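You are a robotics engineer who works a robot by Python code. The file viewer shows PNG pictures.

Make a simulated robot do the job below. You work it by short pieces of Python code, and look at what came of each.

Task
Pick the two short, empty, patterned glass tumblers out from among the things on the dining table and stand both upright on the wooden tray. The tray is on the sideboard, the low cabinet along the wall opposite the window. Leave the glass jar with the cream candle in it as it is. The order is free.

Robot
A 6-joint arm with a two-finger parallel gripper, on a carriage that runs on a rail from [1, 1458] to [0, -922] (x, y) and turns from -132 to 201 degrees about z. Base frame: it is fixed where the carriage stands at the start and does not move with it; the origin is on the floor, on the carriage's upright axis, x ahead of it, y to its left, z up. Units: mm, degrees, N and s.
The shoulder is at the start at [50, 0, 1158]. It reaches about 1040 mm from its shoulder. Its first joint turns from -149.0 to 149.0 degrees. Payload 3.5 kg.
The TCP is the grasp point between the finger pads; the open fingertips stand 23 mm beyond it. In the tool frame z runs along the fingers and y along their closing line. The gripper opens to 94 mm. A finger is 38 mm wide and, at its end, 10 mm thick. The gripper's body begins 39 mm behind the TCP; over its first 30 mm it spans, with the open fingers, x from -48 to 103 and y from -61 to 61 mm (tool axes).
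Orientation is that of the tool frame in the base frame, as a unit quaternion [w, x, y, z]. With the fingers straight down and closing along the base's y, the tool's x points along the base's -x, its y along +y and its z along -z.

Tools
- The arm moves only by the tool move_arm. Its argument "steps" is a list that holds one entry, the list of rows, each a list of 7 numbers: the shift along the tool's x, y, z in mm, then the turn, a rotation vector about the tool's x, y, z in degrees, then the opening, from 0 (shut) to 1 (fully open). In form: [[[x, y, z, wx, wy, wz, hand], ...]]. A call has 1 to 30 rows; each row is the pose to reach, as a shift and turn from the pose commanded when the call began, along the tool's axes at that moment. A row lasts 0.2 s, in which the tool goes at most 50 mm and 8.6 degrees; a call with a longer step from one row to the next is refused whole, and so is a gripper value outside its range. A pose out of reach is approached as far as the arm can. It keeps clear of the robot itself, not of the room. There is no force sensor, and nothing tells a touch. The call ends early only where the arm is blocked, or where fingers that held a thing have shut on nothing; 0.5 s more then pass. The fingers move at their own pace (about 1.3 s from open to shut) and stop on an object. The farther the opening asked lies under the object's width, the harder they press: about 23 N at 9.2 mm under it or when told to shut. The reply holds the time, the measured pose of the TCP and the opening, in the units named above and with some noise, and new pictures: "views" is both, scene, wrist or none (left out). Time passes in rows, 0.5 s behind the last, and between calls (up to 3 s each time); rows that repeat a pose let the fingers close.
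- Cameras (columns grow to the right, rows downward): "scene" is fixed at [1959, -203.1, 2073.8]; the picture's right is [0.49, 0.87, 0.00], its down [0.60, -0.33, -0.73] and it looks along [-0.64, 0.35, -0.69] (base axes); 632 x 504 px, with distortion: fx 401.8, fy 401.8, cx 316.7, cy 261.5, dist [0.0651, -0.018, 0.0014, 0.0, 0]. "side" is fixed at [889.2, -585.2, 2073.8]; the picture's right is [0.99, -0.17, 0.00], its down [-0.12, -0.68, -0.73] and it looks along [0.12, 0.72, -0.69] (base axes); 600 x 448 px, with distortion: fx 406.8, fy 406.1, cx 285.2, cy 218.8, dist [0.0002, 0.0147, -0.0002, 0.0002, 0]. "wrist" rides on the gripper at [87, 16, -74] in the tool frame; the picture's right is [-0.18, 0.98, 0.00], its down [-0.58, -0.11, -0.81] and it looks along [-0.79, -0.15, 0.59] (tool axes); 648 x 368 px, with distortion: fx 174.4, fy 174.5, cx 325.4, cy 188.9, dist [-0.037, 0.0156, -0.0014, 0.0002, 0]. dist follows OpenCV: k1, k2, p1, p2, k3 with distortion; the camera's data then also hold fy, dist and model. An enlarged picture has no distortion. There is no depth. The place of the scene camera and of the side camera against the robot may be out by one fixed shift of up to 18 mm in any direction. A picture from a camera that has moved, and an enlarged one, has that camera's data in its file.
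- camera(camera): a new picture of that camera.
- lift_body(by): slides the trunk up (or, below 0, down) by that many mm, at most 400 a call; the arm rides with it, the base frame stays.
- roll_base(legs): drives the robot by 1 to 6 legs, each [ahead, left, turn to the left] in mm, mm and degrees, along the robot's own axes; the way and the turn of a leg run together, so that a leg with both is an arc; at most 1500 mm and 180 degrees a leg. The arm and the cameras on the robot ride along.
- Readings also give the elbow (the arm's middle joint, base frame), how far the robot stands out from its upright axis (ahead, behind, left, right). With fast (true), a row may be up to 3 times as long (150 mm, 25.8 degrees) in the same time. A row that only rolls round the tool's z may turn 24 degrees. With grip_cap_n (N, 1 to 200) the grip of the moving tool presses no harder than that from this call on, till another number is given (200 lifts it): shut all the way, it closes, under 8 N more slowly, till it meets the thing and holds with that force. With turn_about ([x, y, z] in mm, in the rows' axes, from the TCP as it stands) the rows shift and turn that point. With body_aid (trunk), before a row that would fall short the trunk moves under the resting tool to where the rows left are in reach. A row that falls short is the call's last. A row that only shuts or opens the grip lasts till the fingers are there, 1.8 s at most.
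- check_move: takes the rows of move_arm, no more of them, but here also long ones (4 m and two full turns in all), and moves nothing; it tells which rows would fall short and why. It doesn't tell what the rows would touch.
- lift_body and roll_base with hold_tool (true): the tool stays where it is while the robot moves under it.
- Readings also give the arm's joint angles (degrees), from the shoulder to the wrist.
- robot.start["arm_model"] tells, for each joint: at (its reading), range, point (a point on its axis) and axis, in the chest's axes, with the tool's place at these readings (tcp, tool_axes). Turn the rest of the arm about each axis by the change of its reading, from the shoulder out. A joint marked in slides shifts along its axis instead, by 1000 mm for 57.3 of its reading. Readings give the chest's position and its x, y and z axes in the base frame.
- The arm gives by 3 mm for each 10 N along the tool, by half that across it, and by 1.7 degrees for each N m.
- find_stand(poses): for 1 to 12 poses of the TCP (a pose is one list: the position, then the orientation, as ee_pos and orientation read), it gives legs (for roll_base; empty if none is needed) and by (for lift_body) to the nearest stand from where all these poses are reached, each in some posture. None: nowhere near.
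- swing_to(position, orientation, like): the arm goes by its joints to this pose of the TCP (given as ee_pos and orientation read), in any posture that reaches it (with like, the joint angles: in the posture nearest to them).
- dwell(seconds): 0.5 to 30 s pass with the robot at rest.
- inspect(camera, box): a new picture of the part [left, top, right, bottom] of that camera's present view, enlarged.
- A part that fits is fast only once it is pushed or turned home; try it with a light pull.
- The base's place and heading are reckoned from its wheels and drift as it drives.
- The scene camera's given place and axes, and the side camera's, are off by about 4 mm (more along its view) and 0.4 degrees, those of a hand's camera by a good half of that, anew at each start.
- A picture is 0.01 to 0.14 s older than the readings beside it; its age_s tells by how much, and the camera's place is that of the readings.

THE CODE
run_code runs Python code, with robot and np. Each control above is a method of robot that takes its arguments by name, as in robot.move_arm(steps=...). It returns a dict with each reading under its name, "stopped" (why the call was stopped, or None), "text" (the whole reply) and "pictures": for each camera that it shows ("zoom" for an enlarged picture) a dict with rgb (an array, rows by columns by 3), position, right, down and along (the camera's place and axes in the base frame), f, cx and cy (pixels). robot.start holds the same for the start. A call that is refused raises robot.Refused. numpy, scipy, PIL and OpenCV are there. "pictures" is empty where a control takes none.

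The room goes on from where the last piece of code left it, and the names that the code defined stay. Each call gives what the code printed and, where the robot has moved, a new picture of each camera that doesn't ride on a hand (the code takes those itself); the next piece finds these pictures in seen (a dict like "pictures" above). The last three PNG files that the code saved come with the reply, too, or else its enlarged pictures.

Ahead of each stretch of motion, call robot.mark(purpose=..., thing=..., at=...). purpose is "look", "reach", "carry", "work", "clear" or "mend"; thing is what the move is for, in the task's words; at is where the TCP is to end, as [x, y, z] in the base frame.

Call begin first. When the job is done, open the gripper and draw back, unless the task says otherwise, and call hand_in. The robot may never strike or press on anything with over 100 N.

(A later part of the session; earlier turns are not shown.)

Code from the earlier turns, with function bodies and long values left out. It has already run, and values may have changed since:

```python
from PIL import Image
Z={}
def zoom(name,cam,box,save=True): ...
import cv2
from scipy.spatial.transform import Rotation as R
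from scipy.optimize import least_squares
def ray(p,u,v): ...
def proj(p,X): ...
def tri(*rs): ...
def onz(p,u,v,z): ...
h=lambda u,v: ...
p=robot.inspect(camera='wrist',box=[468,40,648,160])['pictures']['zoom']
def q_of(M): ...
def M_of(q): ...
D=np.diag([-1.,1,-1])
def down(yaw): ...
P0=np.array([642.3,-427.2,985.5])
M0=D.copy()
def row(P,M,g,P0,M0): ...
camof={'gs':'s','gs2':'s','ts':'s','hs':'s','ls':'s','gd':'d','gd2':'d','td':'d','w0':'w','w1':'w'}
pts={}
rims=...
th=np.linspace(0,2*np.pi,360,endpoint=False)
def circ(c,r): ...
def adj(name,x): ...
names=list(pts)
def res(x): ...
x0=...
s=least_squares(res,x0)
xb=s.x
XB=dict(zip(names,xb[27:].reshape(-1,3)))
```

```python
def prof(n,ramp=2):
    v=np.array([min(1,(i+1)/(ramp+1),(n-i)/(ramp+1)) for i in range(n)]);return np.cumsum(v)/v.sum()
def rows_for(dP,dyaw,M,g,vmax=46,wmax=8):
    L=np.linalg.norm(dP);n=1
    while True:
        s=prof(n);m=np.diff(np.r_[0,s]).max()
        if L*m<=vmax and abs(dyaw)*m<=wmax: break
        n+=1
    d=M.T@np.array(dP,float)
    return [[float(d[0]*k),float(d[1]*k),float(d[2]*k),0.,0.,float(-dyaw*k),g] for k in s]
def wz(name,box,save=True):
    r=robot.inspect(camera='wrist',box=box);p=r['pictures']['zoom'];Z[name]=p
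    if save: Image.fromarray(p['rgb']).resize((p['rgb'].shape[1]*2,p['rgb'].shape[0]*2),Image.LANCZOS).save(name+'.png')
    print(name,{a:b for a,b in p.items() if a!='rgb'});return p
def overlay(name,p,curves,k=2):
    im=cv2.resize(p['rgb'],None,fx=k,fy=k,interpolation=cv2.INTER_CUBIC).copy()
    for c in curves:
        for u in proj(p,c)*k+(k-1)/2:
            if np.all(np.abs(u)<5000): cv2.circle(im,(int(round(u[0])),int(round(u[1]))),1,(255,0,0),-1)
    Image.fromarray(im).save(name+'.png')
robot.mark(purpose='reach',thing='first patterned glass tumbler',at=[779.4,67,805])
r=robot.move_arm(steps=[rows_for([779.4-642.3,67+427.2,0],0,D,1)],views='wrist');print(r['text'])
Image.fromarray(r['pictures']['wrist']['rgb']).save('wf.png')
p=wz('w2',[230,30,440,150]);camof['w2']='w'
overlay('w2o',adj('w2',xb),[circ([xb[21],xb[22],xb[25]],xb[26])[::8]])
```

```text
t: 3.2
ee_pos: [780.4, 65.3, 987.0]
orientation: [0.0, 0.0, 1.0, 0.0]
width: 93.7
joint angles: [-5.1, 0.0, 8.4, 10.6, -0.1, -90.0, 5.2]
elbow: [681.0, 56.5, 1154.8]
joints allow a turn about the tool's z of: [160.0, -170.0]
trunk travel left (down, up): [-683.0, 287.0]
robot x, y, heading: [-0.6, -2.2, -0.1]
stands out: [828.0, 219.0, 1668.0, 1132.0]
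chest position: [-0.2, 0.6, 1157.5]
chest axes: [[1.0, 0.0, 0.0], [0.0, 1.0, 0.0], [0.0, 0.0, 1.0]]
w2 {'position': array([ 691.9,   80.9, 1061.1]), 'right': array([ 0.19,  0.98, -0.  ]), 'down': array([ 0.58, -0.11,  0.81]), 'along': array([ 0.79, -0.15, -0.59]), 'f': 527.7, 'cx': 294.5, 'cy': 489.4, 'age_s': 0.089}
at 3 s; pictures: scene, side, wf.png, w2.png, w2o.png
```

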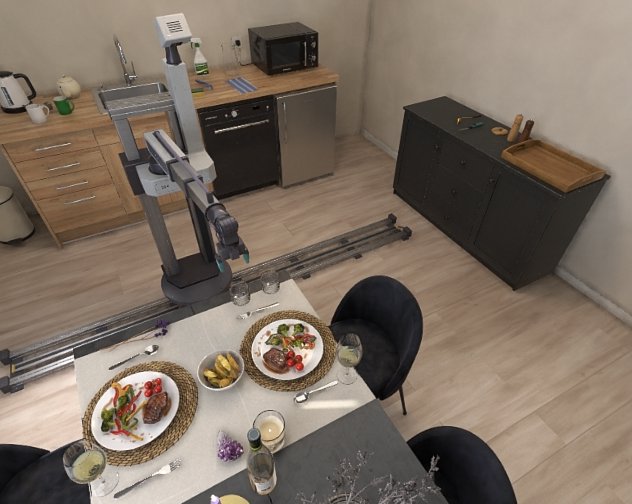

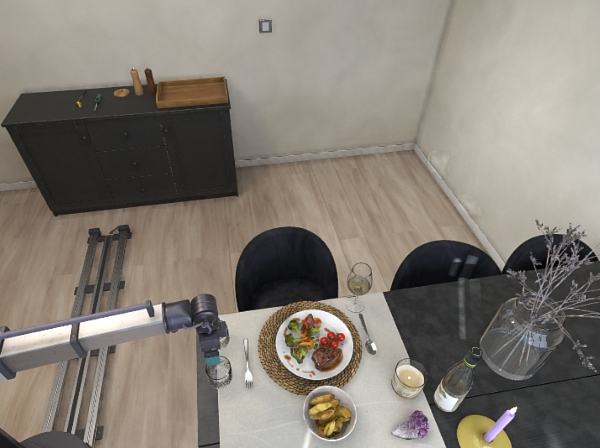

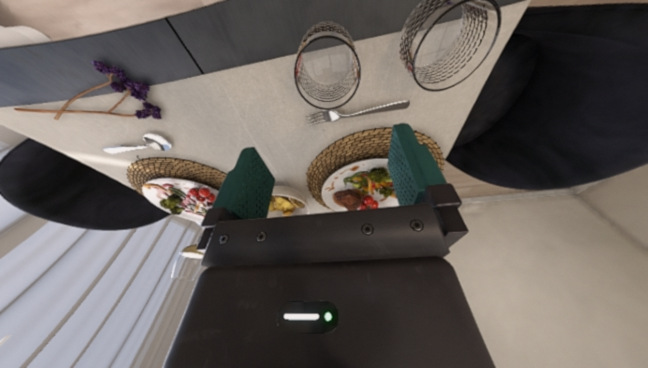

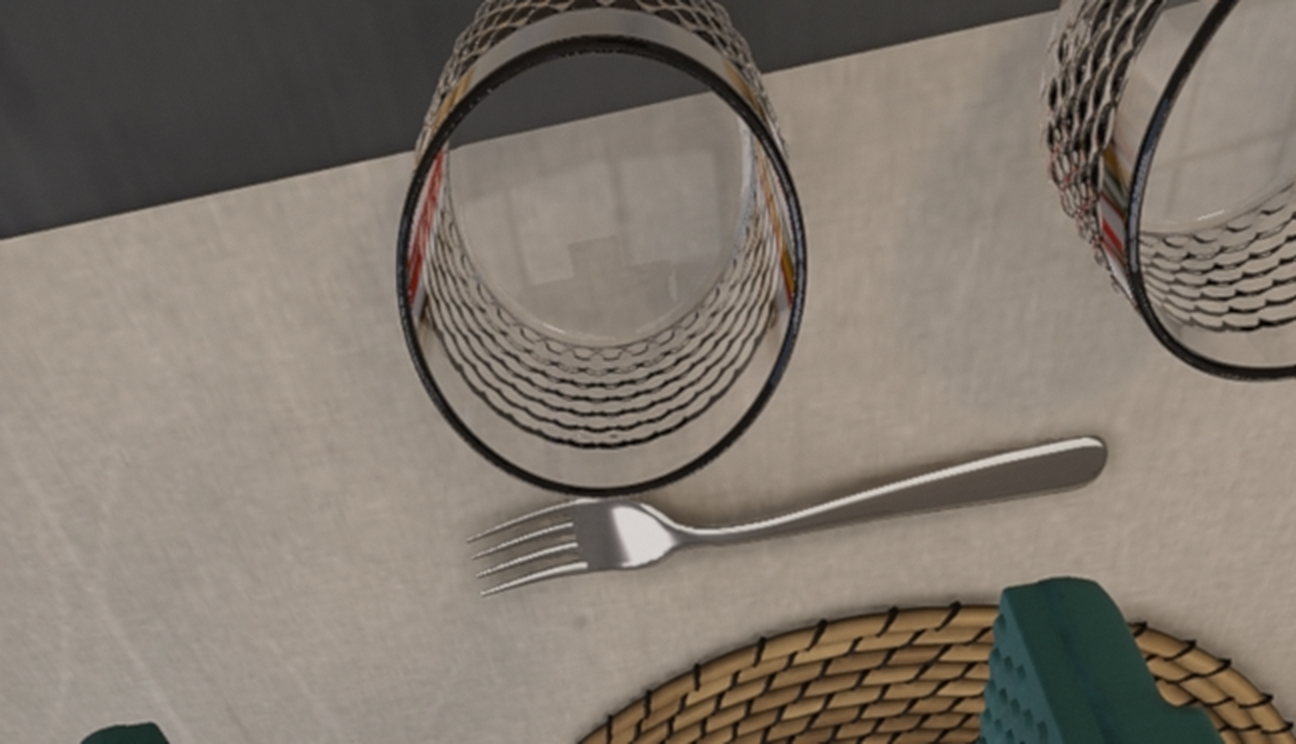

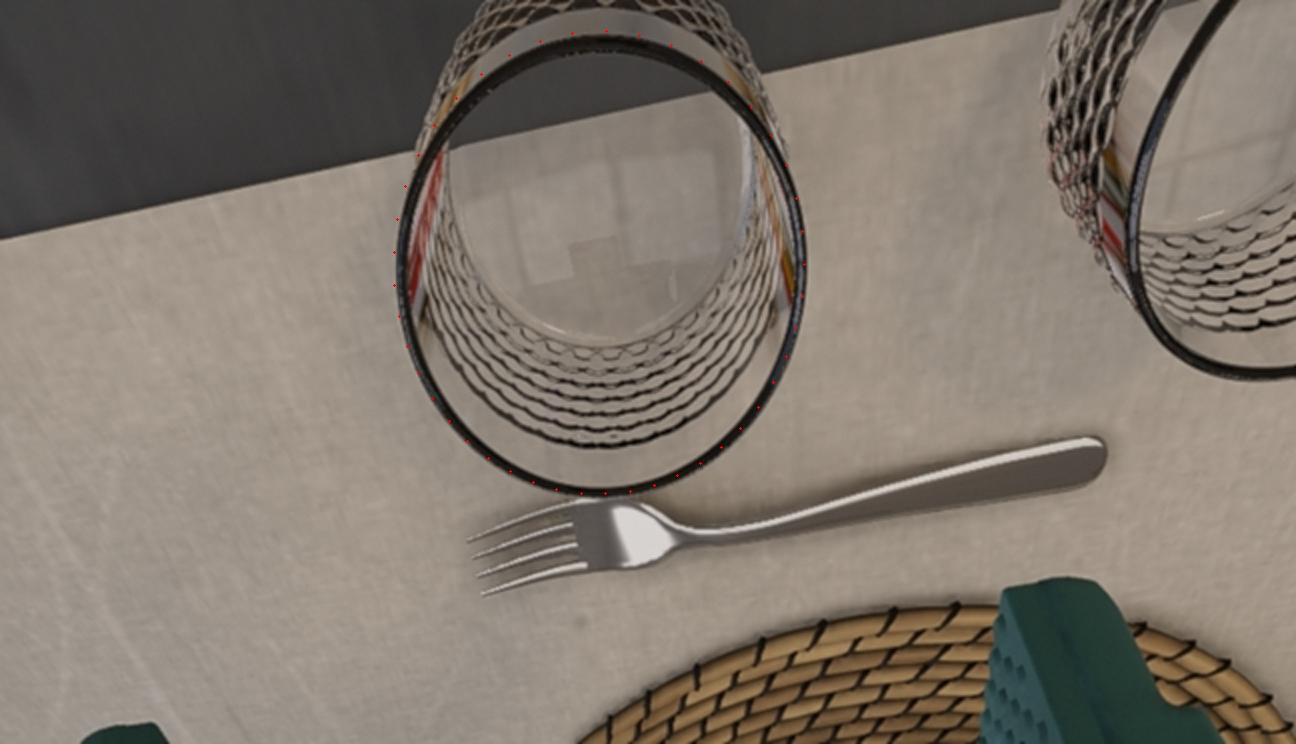

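```python
C=adj('w2',xb)
a=onz(C,*h(1003,589),963);b=onz(C,*h(153,723),963);print(a,b,(a+b)/2)
p=wz('w3',[380,0,560,120]);camof['w3']='w'
overlay('w3o',adj('w3',xb),[circ([xb[23],xb[24],xb[25]],xb[26])[::8]])
L=[robot.camera(camera='wrist') for i in range(4)]
print([l.get('ee_pos') for l in L],[l['pictures']['wrist']['position'] for l in L])
overlay('prof',adj('gs2',xb),[circ([xb[21],xb[22],z],rr)[::6] for z,rr in [(826.4,40.7),(800,42),(775,42),(752,36)]])
```

```text
[763.14 112.69 963.  ] [763.21  15.36 963.  ] [763.17  64.02 963.  ]
w3 {'position': array([ 691.9,   80.9, 1061.1]), 'right': array([ 0.19,  0.98, -0.  ]), 'down': array([ 0.58, -0.11,  0.81]), 'along': array([ 0.79, -0.15, -0.59]), 'f': 527.6, 'cx': -117.6, 'cy': 580.9, 'age_s': 0.089}
[None, None, None, None] [array([ 691.9,   80.9, 1061.1]), array([ 691.9,   80.9, 1061.1]), array([ 691.9,   80.9, 1061.1]), array([ 691.9,   80.9, 1061.1])]
at 3 s; pictures: w3.png, w3o.png, prof.png
```

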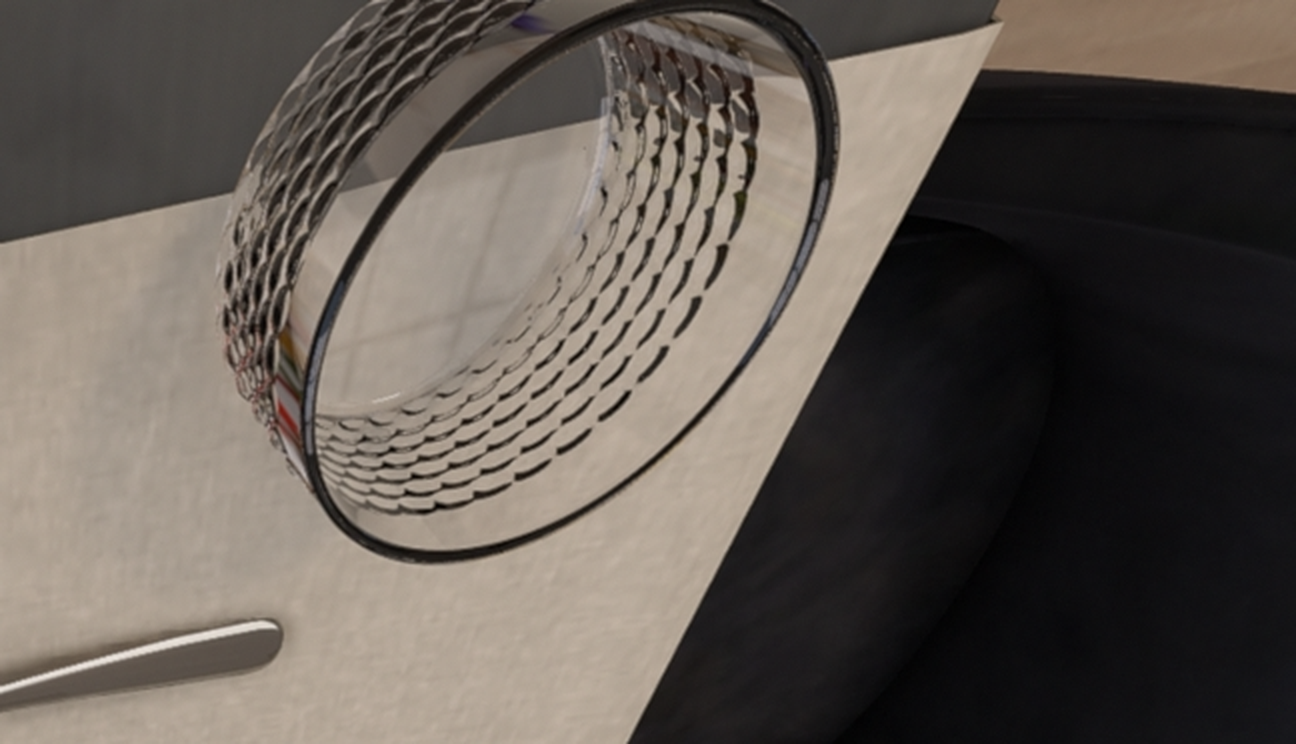

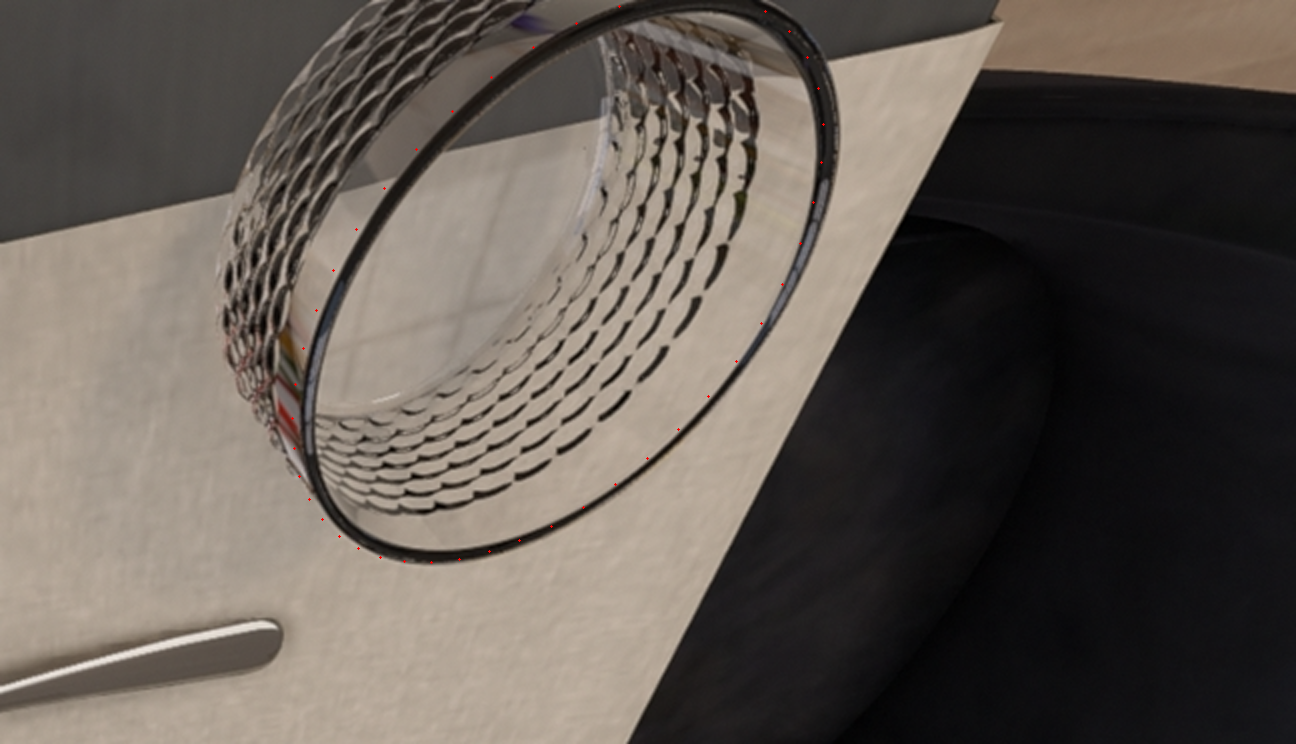

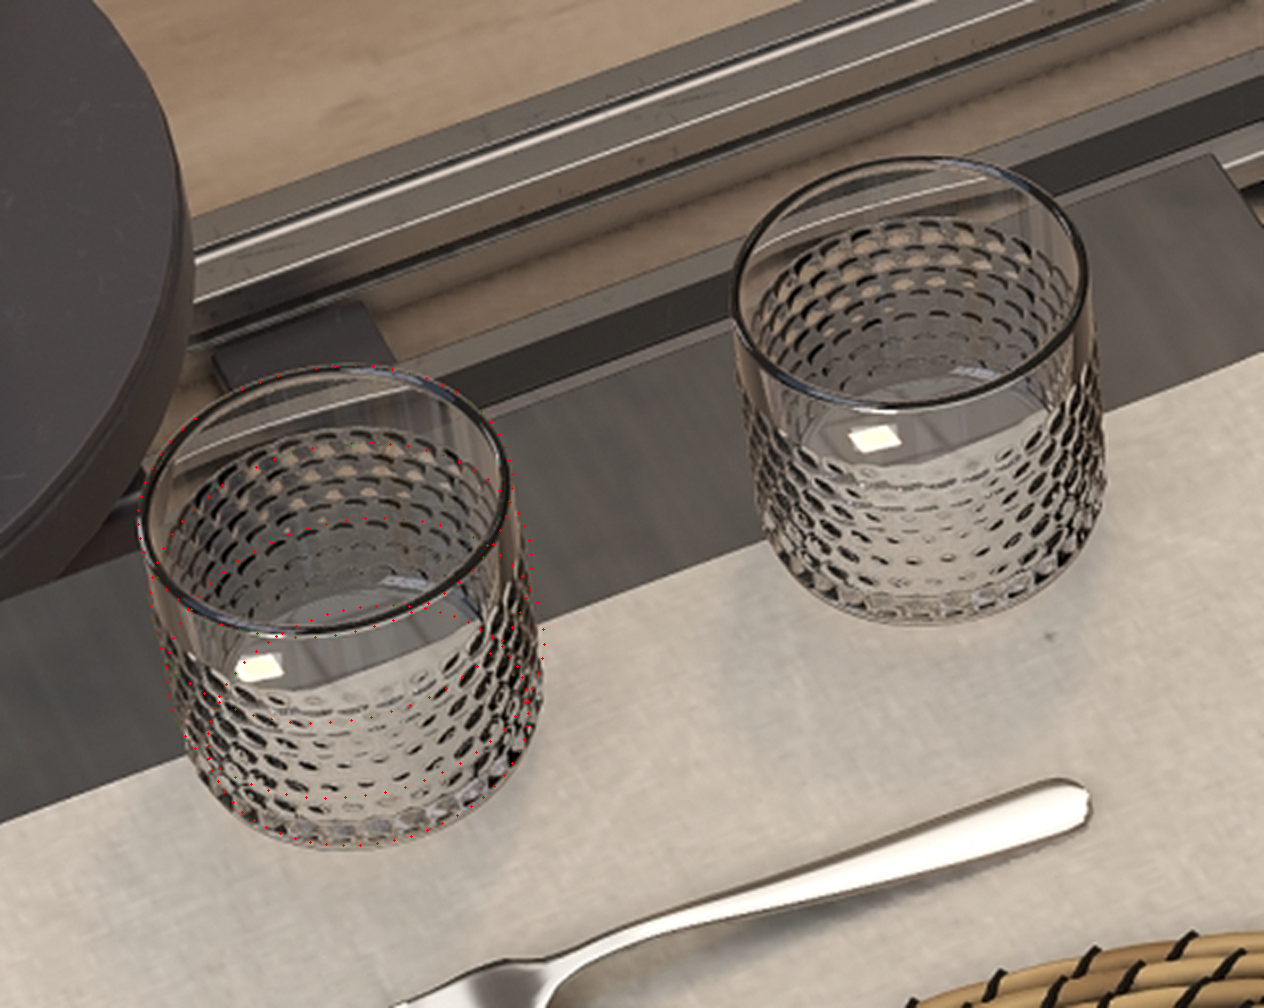

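```python
r=robot.lift_body(by=-122);print(r['text'])
p=wz('w4',[180,50,470,215]);camof['w4']='w'
overlay('w4o',adj('w4',xb),[circ([xb[21],xb[22],xb[25]],xb[26])[::8]])
```

```text
t: 5.2
ee_pos: [779.3, 63.7, 864.7]
orientation: [0.0, 0.0, 1.0, 0.0]
width: 93.7
joint angles: [-5.1, 0.0, 8.4, 10.6, 0.0, -90.0, 5.1]
elbow: [680.8, 56.3, 1036.2]
trunk travel left (down, up): [-561.0, 409.0]
robot x, y, heading: [-0.6, -2.2, -0.1]
stands out: [827.0, 219.0, 1669.0, 1132.0]
chest position: [0.1, -0.5, 1035.8]
chest axes: [[1.0, 0.0, 0.0], [0.0, 1.0, 0.0], [0.0, 0.0, 1.0]]
w4 {'position': array([692.8,  80.8, 938.6]), 'right': array([ 0.18,  0.98, -0.  ]), 'down': array([ 0.58, -0.11,  0.81]), 'along': array([ 0.79, -0.15, -0.59]), 'f': 382.1, 'cx': 324.9, 'cy': 311.3, 'age_s': 0.084}
at 5 s; pictures: scene, side, w4.png, w4o.png
```

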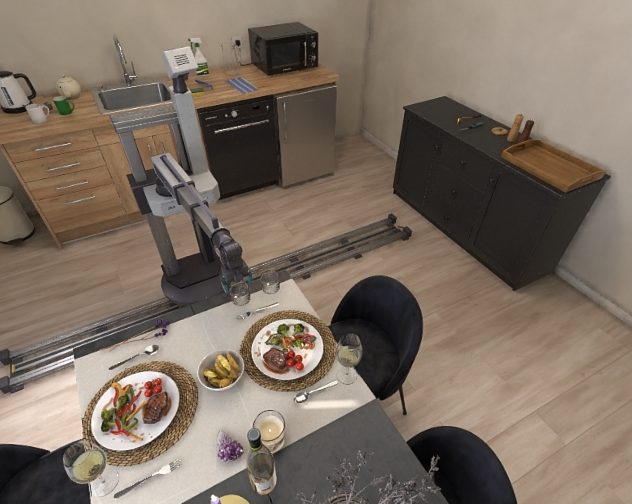

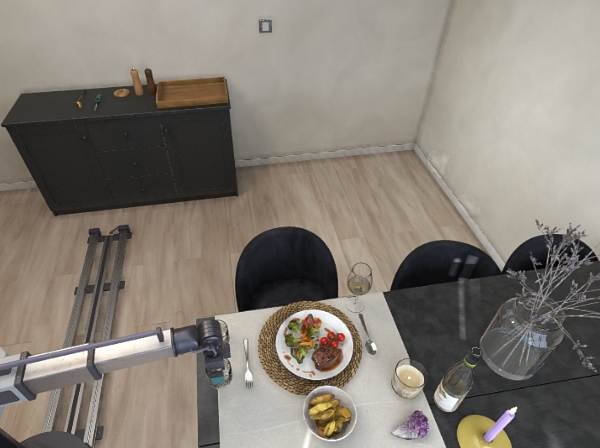

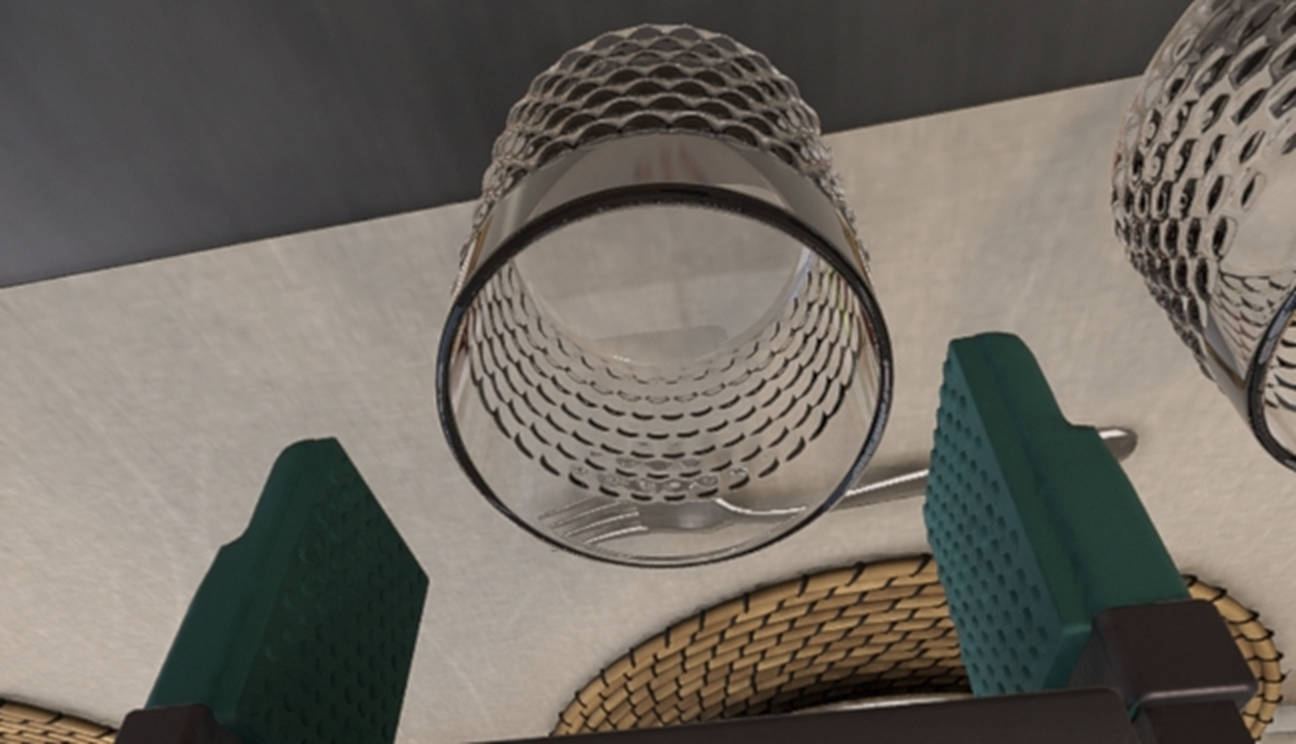

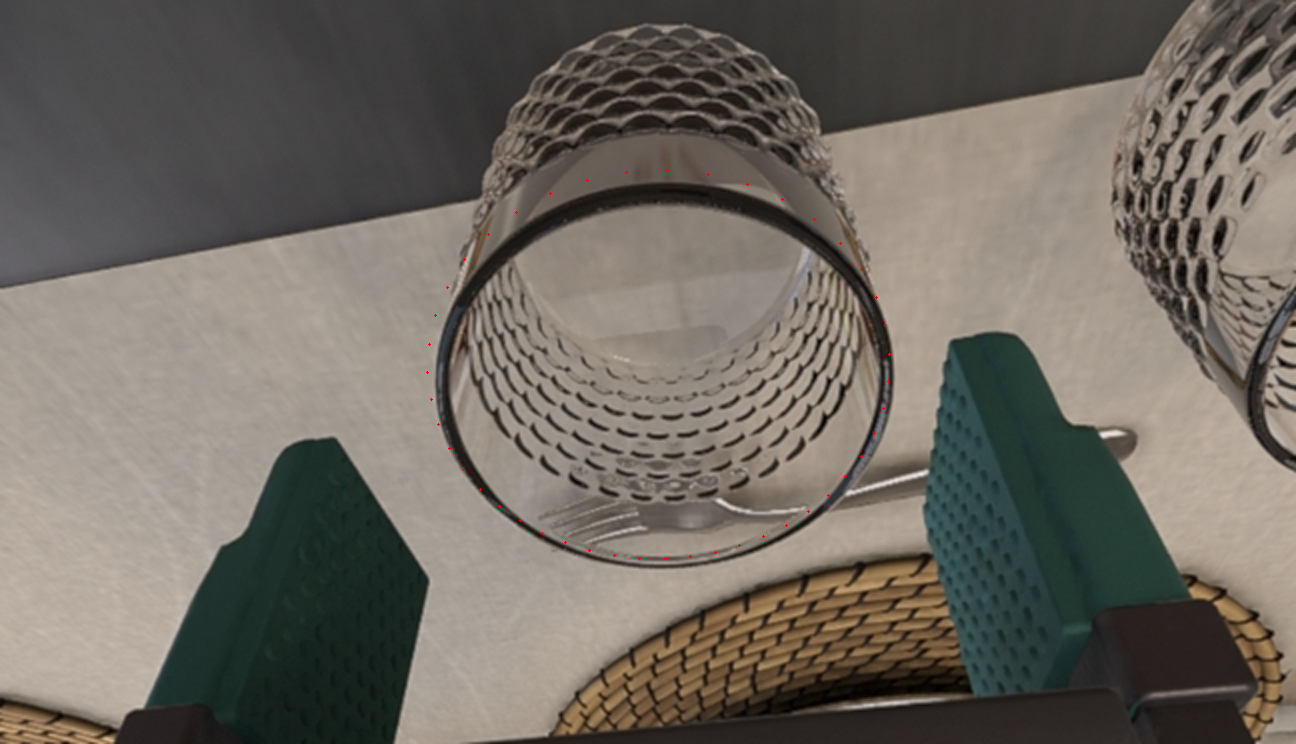

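```python
def fitrim(C,b,c0,rad=40.6):
    def f(c):
        u=proj(C,circ(c,rad))*2+.5
        return np.array([u[:,0].min(),u[:,0].max(),u[:,1].min(),u[:,1].max()])-b
    s=least_squares(f,c0);return s.x,s.fun
for C in (adj('w4',xb),Z['w4']):
    print(fitrim(C,(435,895,182,569),[780,67,826]))
    for z in (841,843):
        F=np.array([onz(C,*h(*u),z) for u in [(950,341),(334,437),(429,580),(924,505)]]);print(F,F.mean(0))
```

```text
(array([780.42,  67.92, 828.39]), array([-1.34,  1.32,  1.29, -2.1 ]))
[[763.88 112.68 841.  ]
 [763.73  15.82 841.  ]
 [801.11  15.94 841.  ]
 [797.59 112.3  841.  ]] [781.58  64.18 841.  ]
[[762.42 112.06 843.  ]
 [762.28  17.16 843.  ]
 [798.89  17.27 843.  ]
 [795.45 111.68 843.  ]] [779.76  64.54 843.  ]
(array([781.28,  66.66, 827.32]), array([-1.3 ,  1.29,  1.26, -2.04]))
[[763.98 111.13 841.  ]
 [763.83  15.27 841.  ]
 [800.8   15.37 841.  ]
 [797.3  110.71 841.  ]] [781.48  63.12 841.  ]
[[762.52 110.51 843.  ]
 [762.37  16.61 843.  ]
 [798.58  16.71 843.  ]
 [795.16 110.1  843.  ]] [779.66  63.48 843.  ]
at 5 s; pictures: none, as the robot has not moved
```

```python
robot.mark(purpose='reach',thing='first patterned glass tumbler',at=[780,68.5,805])
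r=robot.move_arm(steps=[[[-0.7,3.3,0,0,0,0,1]]]);print(r['ee_pos'])
r=robot.lift_body(by=-59);print(r['text'])
if r['stopped'] is None:
    r=robot.move_arm(steps=[[[0,0,0,0,0,0,0]]]);print(r['text'])
graspA=r
p=wz('w5',[180,80,470,245]);zoom('gs3','scene',[205,240,295,315])
```

```text
[779.7, 67.6, 863.3]
t: 6.9
ee_pos: [781.7, 66.9, 804.5]
orientation: [0.0, 0.0, 1.0, 0.0]
width: 93.7
joint angles: [-5.3, 0.0, 8.4, 10.7, 0.0, -90.0, 5.3]
elbow: [676.8, 55.2, 978.3]
trunk travel left (down, up): [-502.0, 468.0]
robot x, y, heading: [-0.6, -2.2, -0.1]
stands out: [828.0, 219.0, 1669.0, 1132.0]
chest position: [-0.3, -0.3, 977.2]
chest axes: [[1.0, 0.0, 0.0], [0.0, 1.0, 0.0], [0.0, 0.0, 1.0]]
t: 8.2
ee_pos: [781.6, 66.9, 804.5]
orientation: [0.0, 0.0, 1.0, 0.0]
width: 81.5
joint angles: [-5.3, 0.0, 8.4, 10.7, 0.0, -90.0, 5.3]
elbow: [676.8, 55.2, 978.3]
joints allow a turn about the tool's z of: [160.0, -170.0]
trunk travel left (down, up): [-502.0, 468.0]
robot x, y, heading: [-0.6, -2.2, -0.1]
stands out: [828.0, 219.0, 1668.0, 1132.0]
chest position: [-0.3, -0.3, 977.1]
chest axes: [[1.0, 0.0, 0.0], [0.0, 1.0, 0.0], [0.0, 0.0, 1.0]]
w5 {'position': array([692.4,  84.6, 879.3]), 'right': array([ 0.18,  0.98, -0.  ]), 'down': array([ 0.58, -0.11,  0.81]), 'along': array([ 0.79, -0.15, -0.59]), 'f': 381.5, 'cx': 325.0, 'cy': 244.3, 'age_s': 0.077}
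gs3 (504, 632, 3) 2704.4 762.8 144.8
at 8 s; pictures: scene, side, w5.png, gs3.png
```

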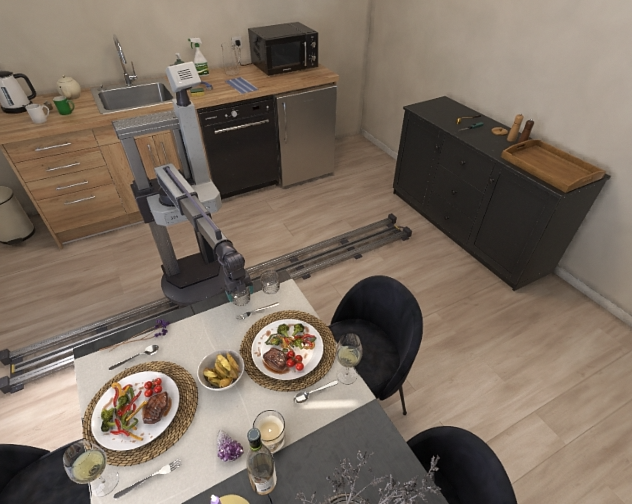

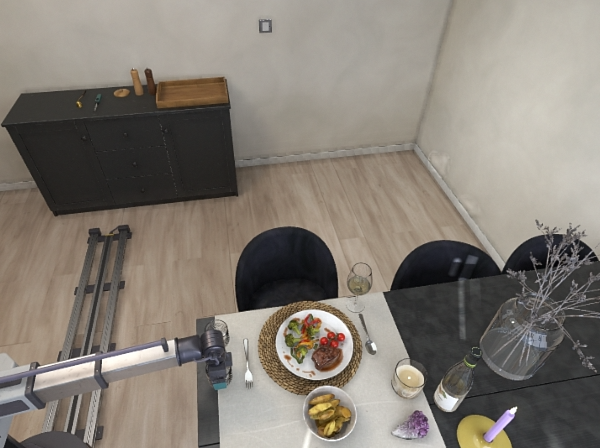

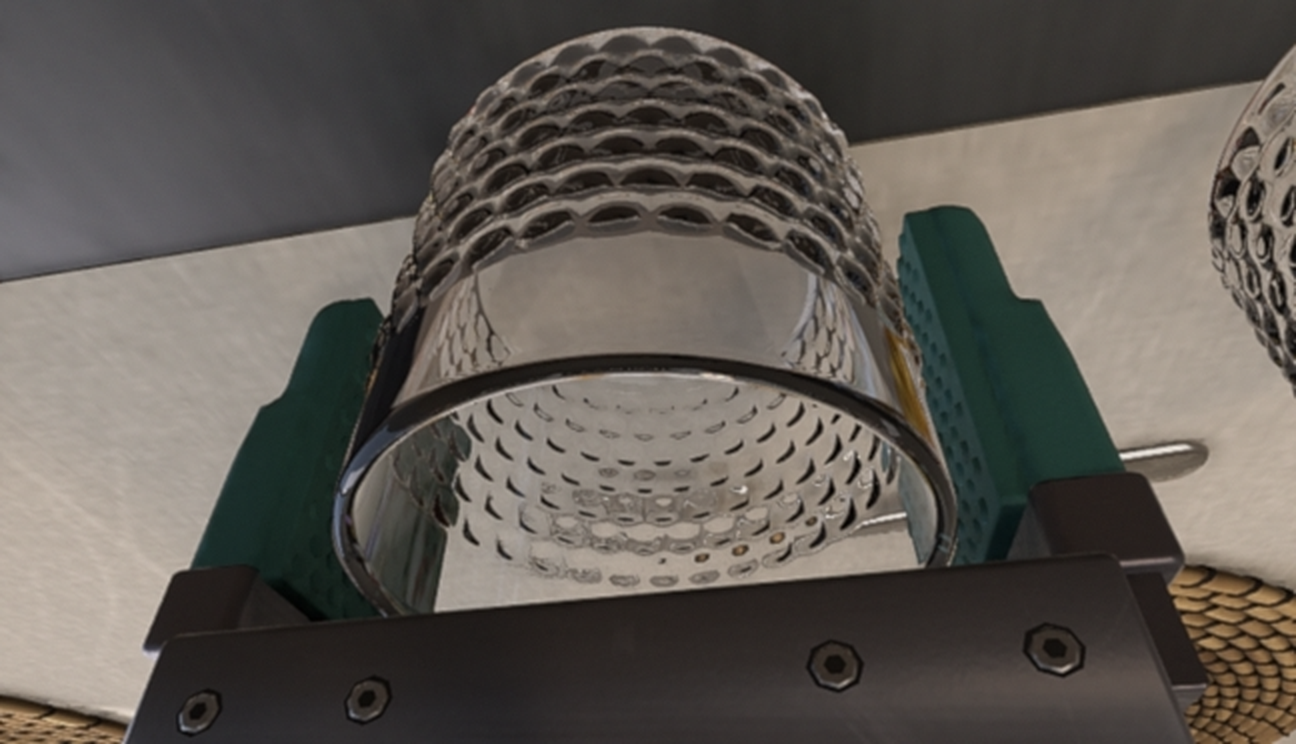

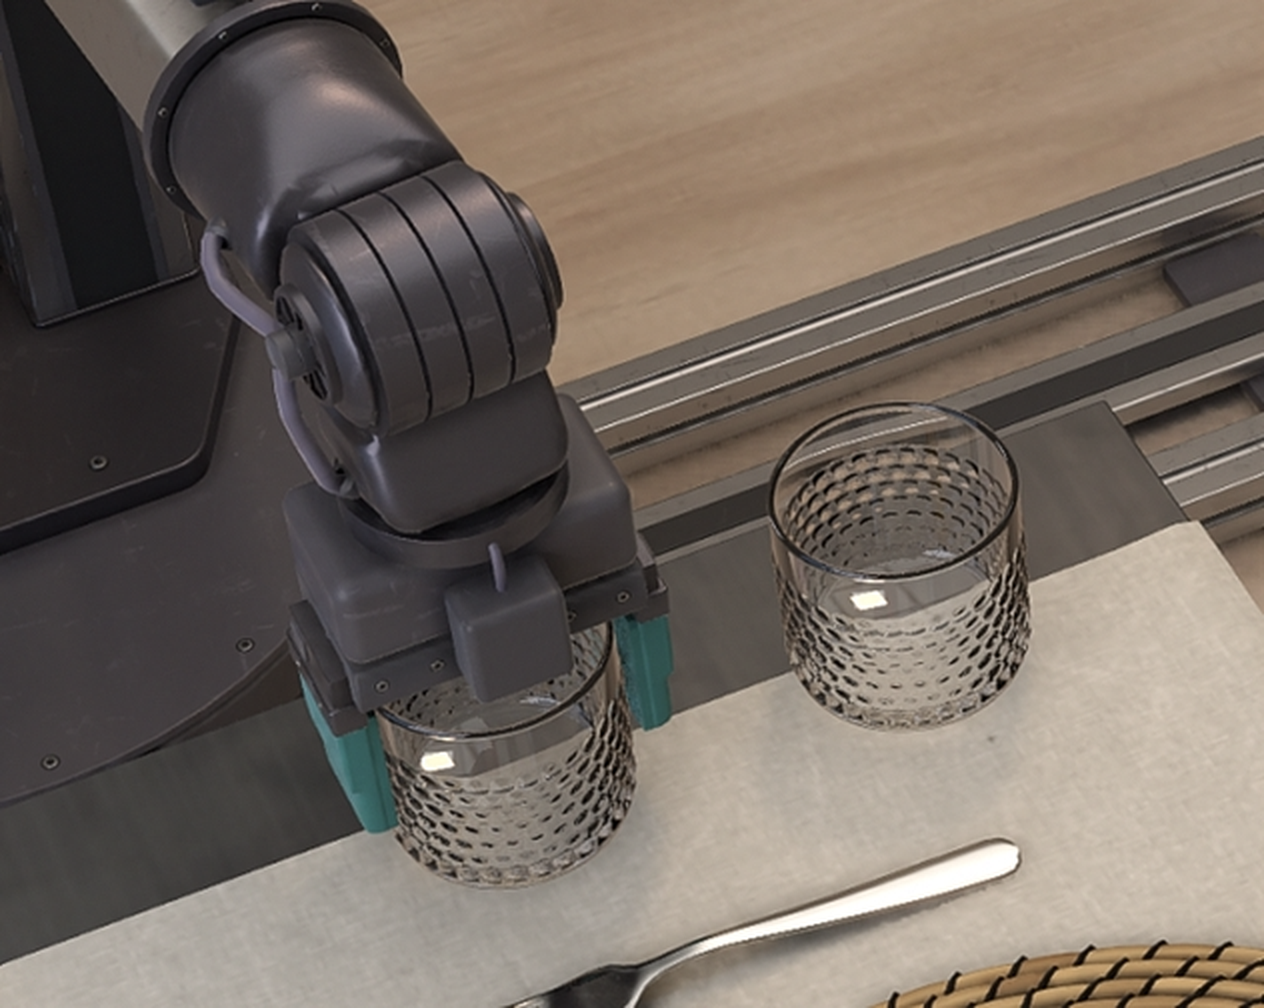

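```python
print('chair top',tri(ray(seen['scene'],408,288),ray(seen['side'],287,227)))
robot.mark(purpose='carry',thing='first patterned glass tumbler',at=[595,2100,863])
r=robot.lift_body(by=160);print(r['text'])
p=wz('w6',[180,80,470,245])
```

```text
chair top (array([1117.2,  709.8,  792.3]), [np.float64(11.1), np.float64(11.1)])
t: 10.5
ee_pos: [779.9, 68.7, 966.5]
orientation: [0.0, 0.0, 1.0, 0.0]
width: 81.5
joint angles: [-5.3, 0.0, 8.4, 10.7, 0.0, -90.0, 5.3]
elbow: [680.0, 59.9, 1136.5]
trunk travel left (down, up): [-662.0, 308.0]
robot x, y, heading: [-0.6, -2.2, -0.1]
stands out: [829.0, 219.0, 1668.0, 1132.0]
chest position: [0.3, 0.2, 1136.6]
chest axes: [[1.0, 0.0, -0.0002], [0.0, 1.0, 0.0], [0.0002, 0.0, 1.0]]
w6 {'position': array([ 694.8,   84.1, 1039.8]), 'right': array([ 0.18,  0.98, -0.  ]), 'down': array([ 0.58, -0.11,  0.81]), 'along': array([ 0.79, -0.15, -0.59]), 'f': 381.5, 'cx': 325.0, 'cy': 244.3, 'age_s': 0.07}
at 10 s; pictures: scene, side, w6.png
```

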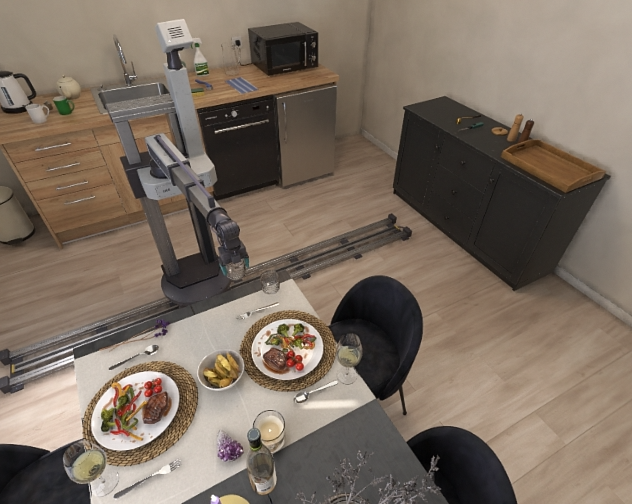

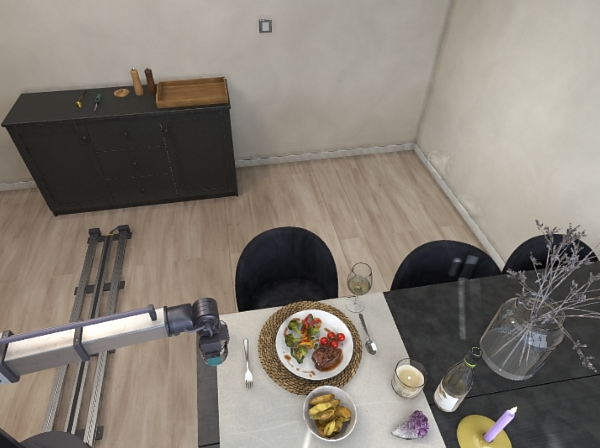

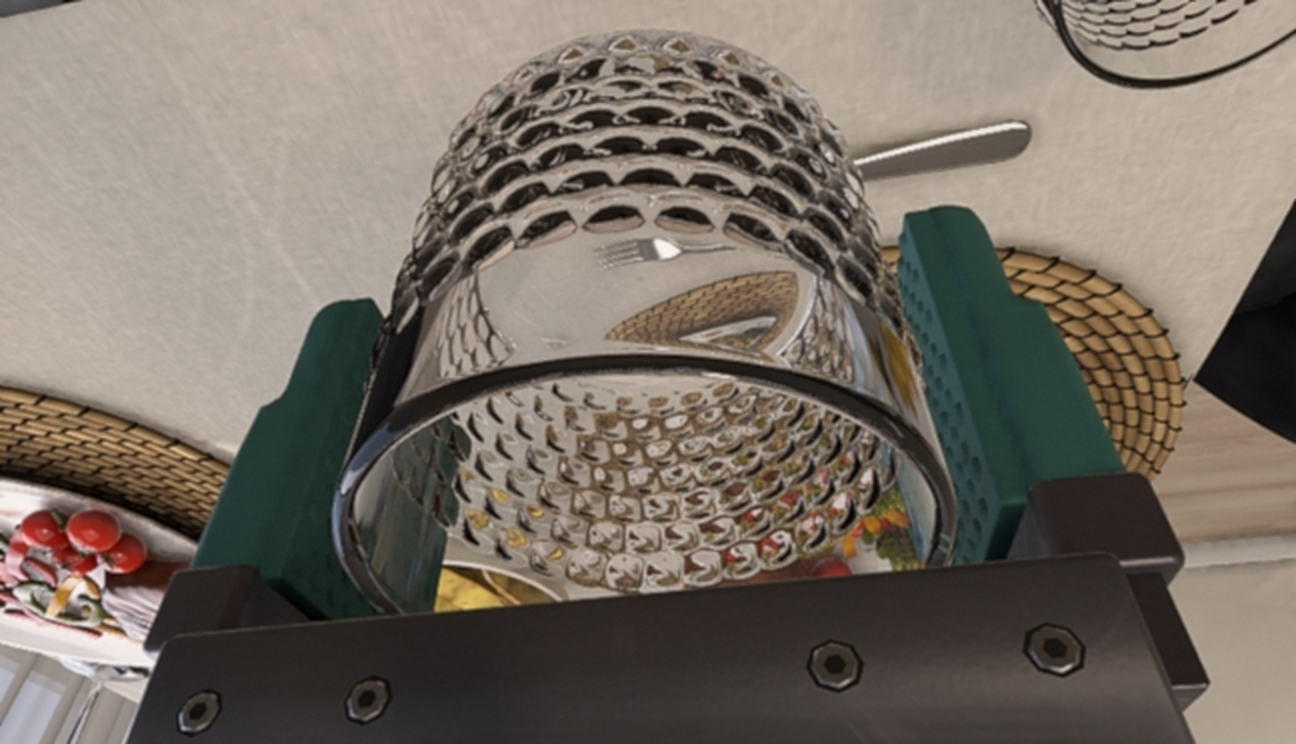

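```python
r=robot.roll_base(legs=[[0,1450,0]]);print(r['text'])
rb=r
p=robot.camera(camera='wrist')['pictures']['wrist'];Z['w7f']=p;Image.fromarray(p['rgb']).resize((1296,736),Image.LANCZOS).save('wf.png');print(p['position'])
```

```text
t: 17.4
ee_pos: [780.9, 1490.8, 964.2]
orientation: [0.0, 0.0, 1.0, 0.0]
width: 81.5
joint angles: [-5.3, 0.0, 8.4, 10.7, 0.0, -90.0, 5.3]
elbow: [679.0, 1480.3, 1135.3]
trunk travel left (down, up): [-662.0, 308.0]
robot x, y, heading: [-1.1, 1422.0, 0.1]
stands out: [829.0, 219.0, 254.0, 2555.0]
chest position: [-0.2, 1423.7, 1137.0]
chest axes: [[1.0, -0.0007, -0.0001], [0.0007, 1.0, -0.0007], [0.0001, 0.0007, 1.0]]
[ 693.7 1507.1 1038.3]
at 17 s; pictures: scene, side, wf.png
```

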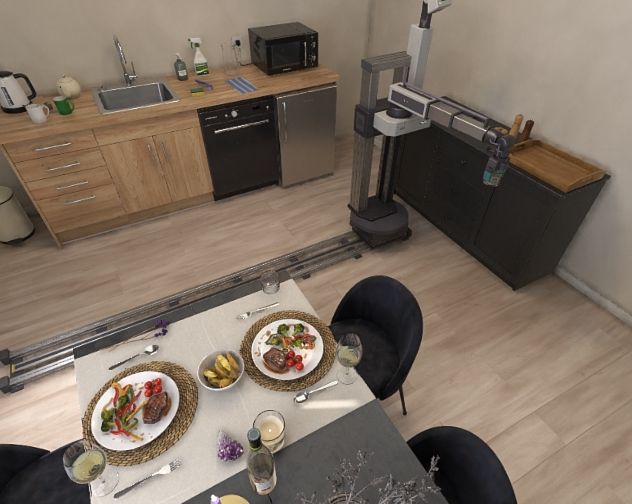

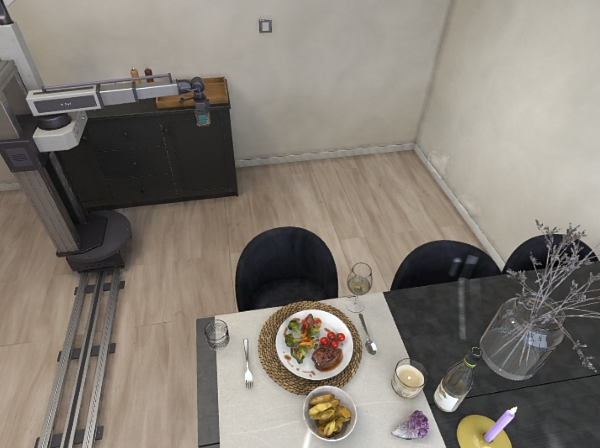

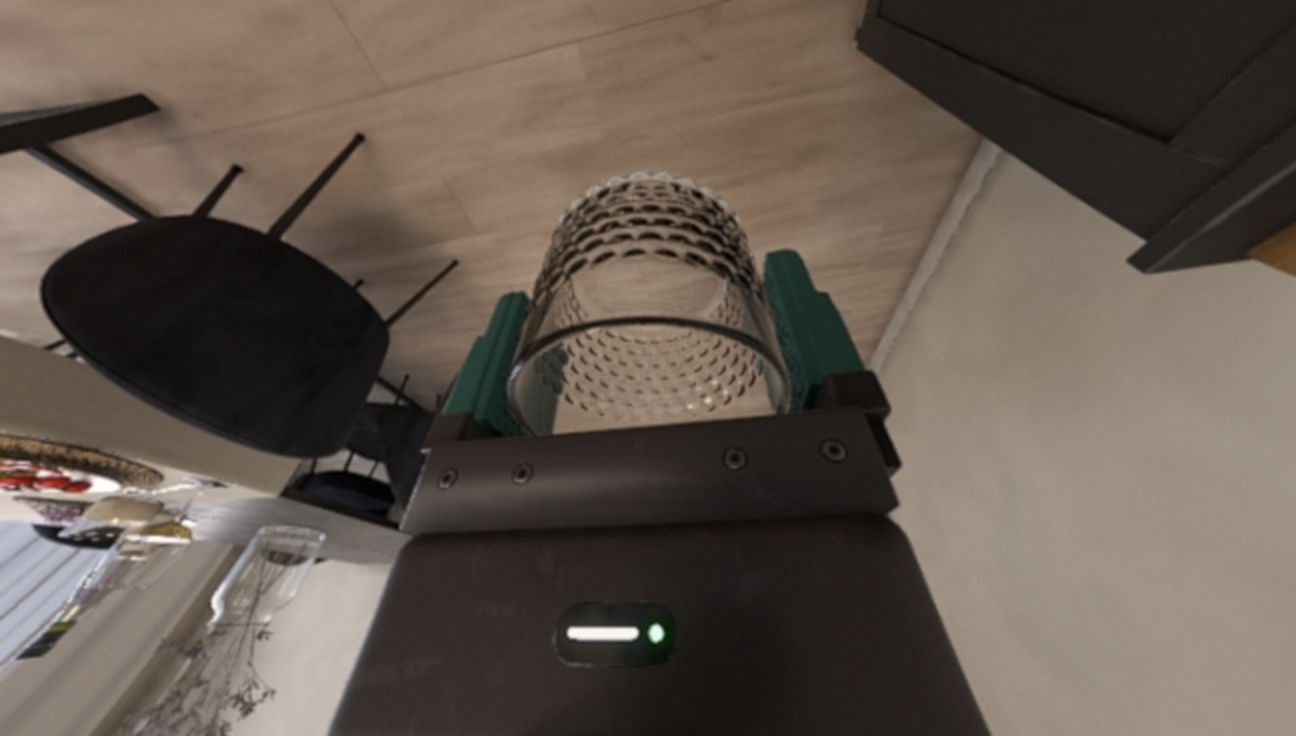

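```python
zoom('h2s','scene',[455,125,540,192]);zoom('h2d','side',[165,72,240,130])
p=wz('w7',[520,80,648,160])
print(proj(adj('w7',xb) if camof.update(w7='w') is None else 0,[XB['sbFR'],XB['FRbot']])*2+.5)
```

```text
h2s (504, 632, 3) 3049.6 -1033.7 1023.4
h2d (447, 600, 3) 3132.2 936.5 1131.4
w7 {'position': array([ 693.7, 1507.1, 1038.3]), 'right': array([ 0.18,  0.98, -0.  ]), 'down': array([ 0.58, -0.11,  0.81]), 'along': array([ 0.79, -0.15, -0.59]), 'f': 780.4, 'cx': -811.4, 'cy': 493.0, 'age_s': 0.097}
[[485.36 564.53]
 [864.22 484.01]]
at 17 s; pictures: h2s.png, h2d.png, w7.png
```

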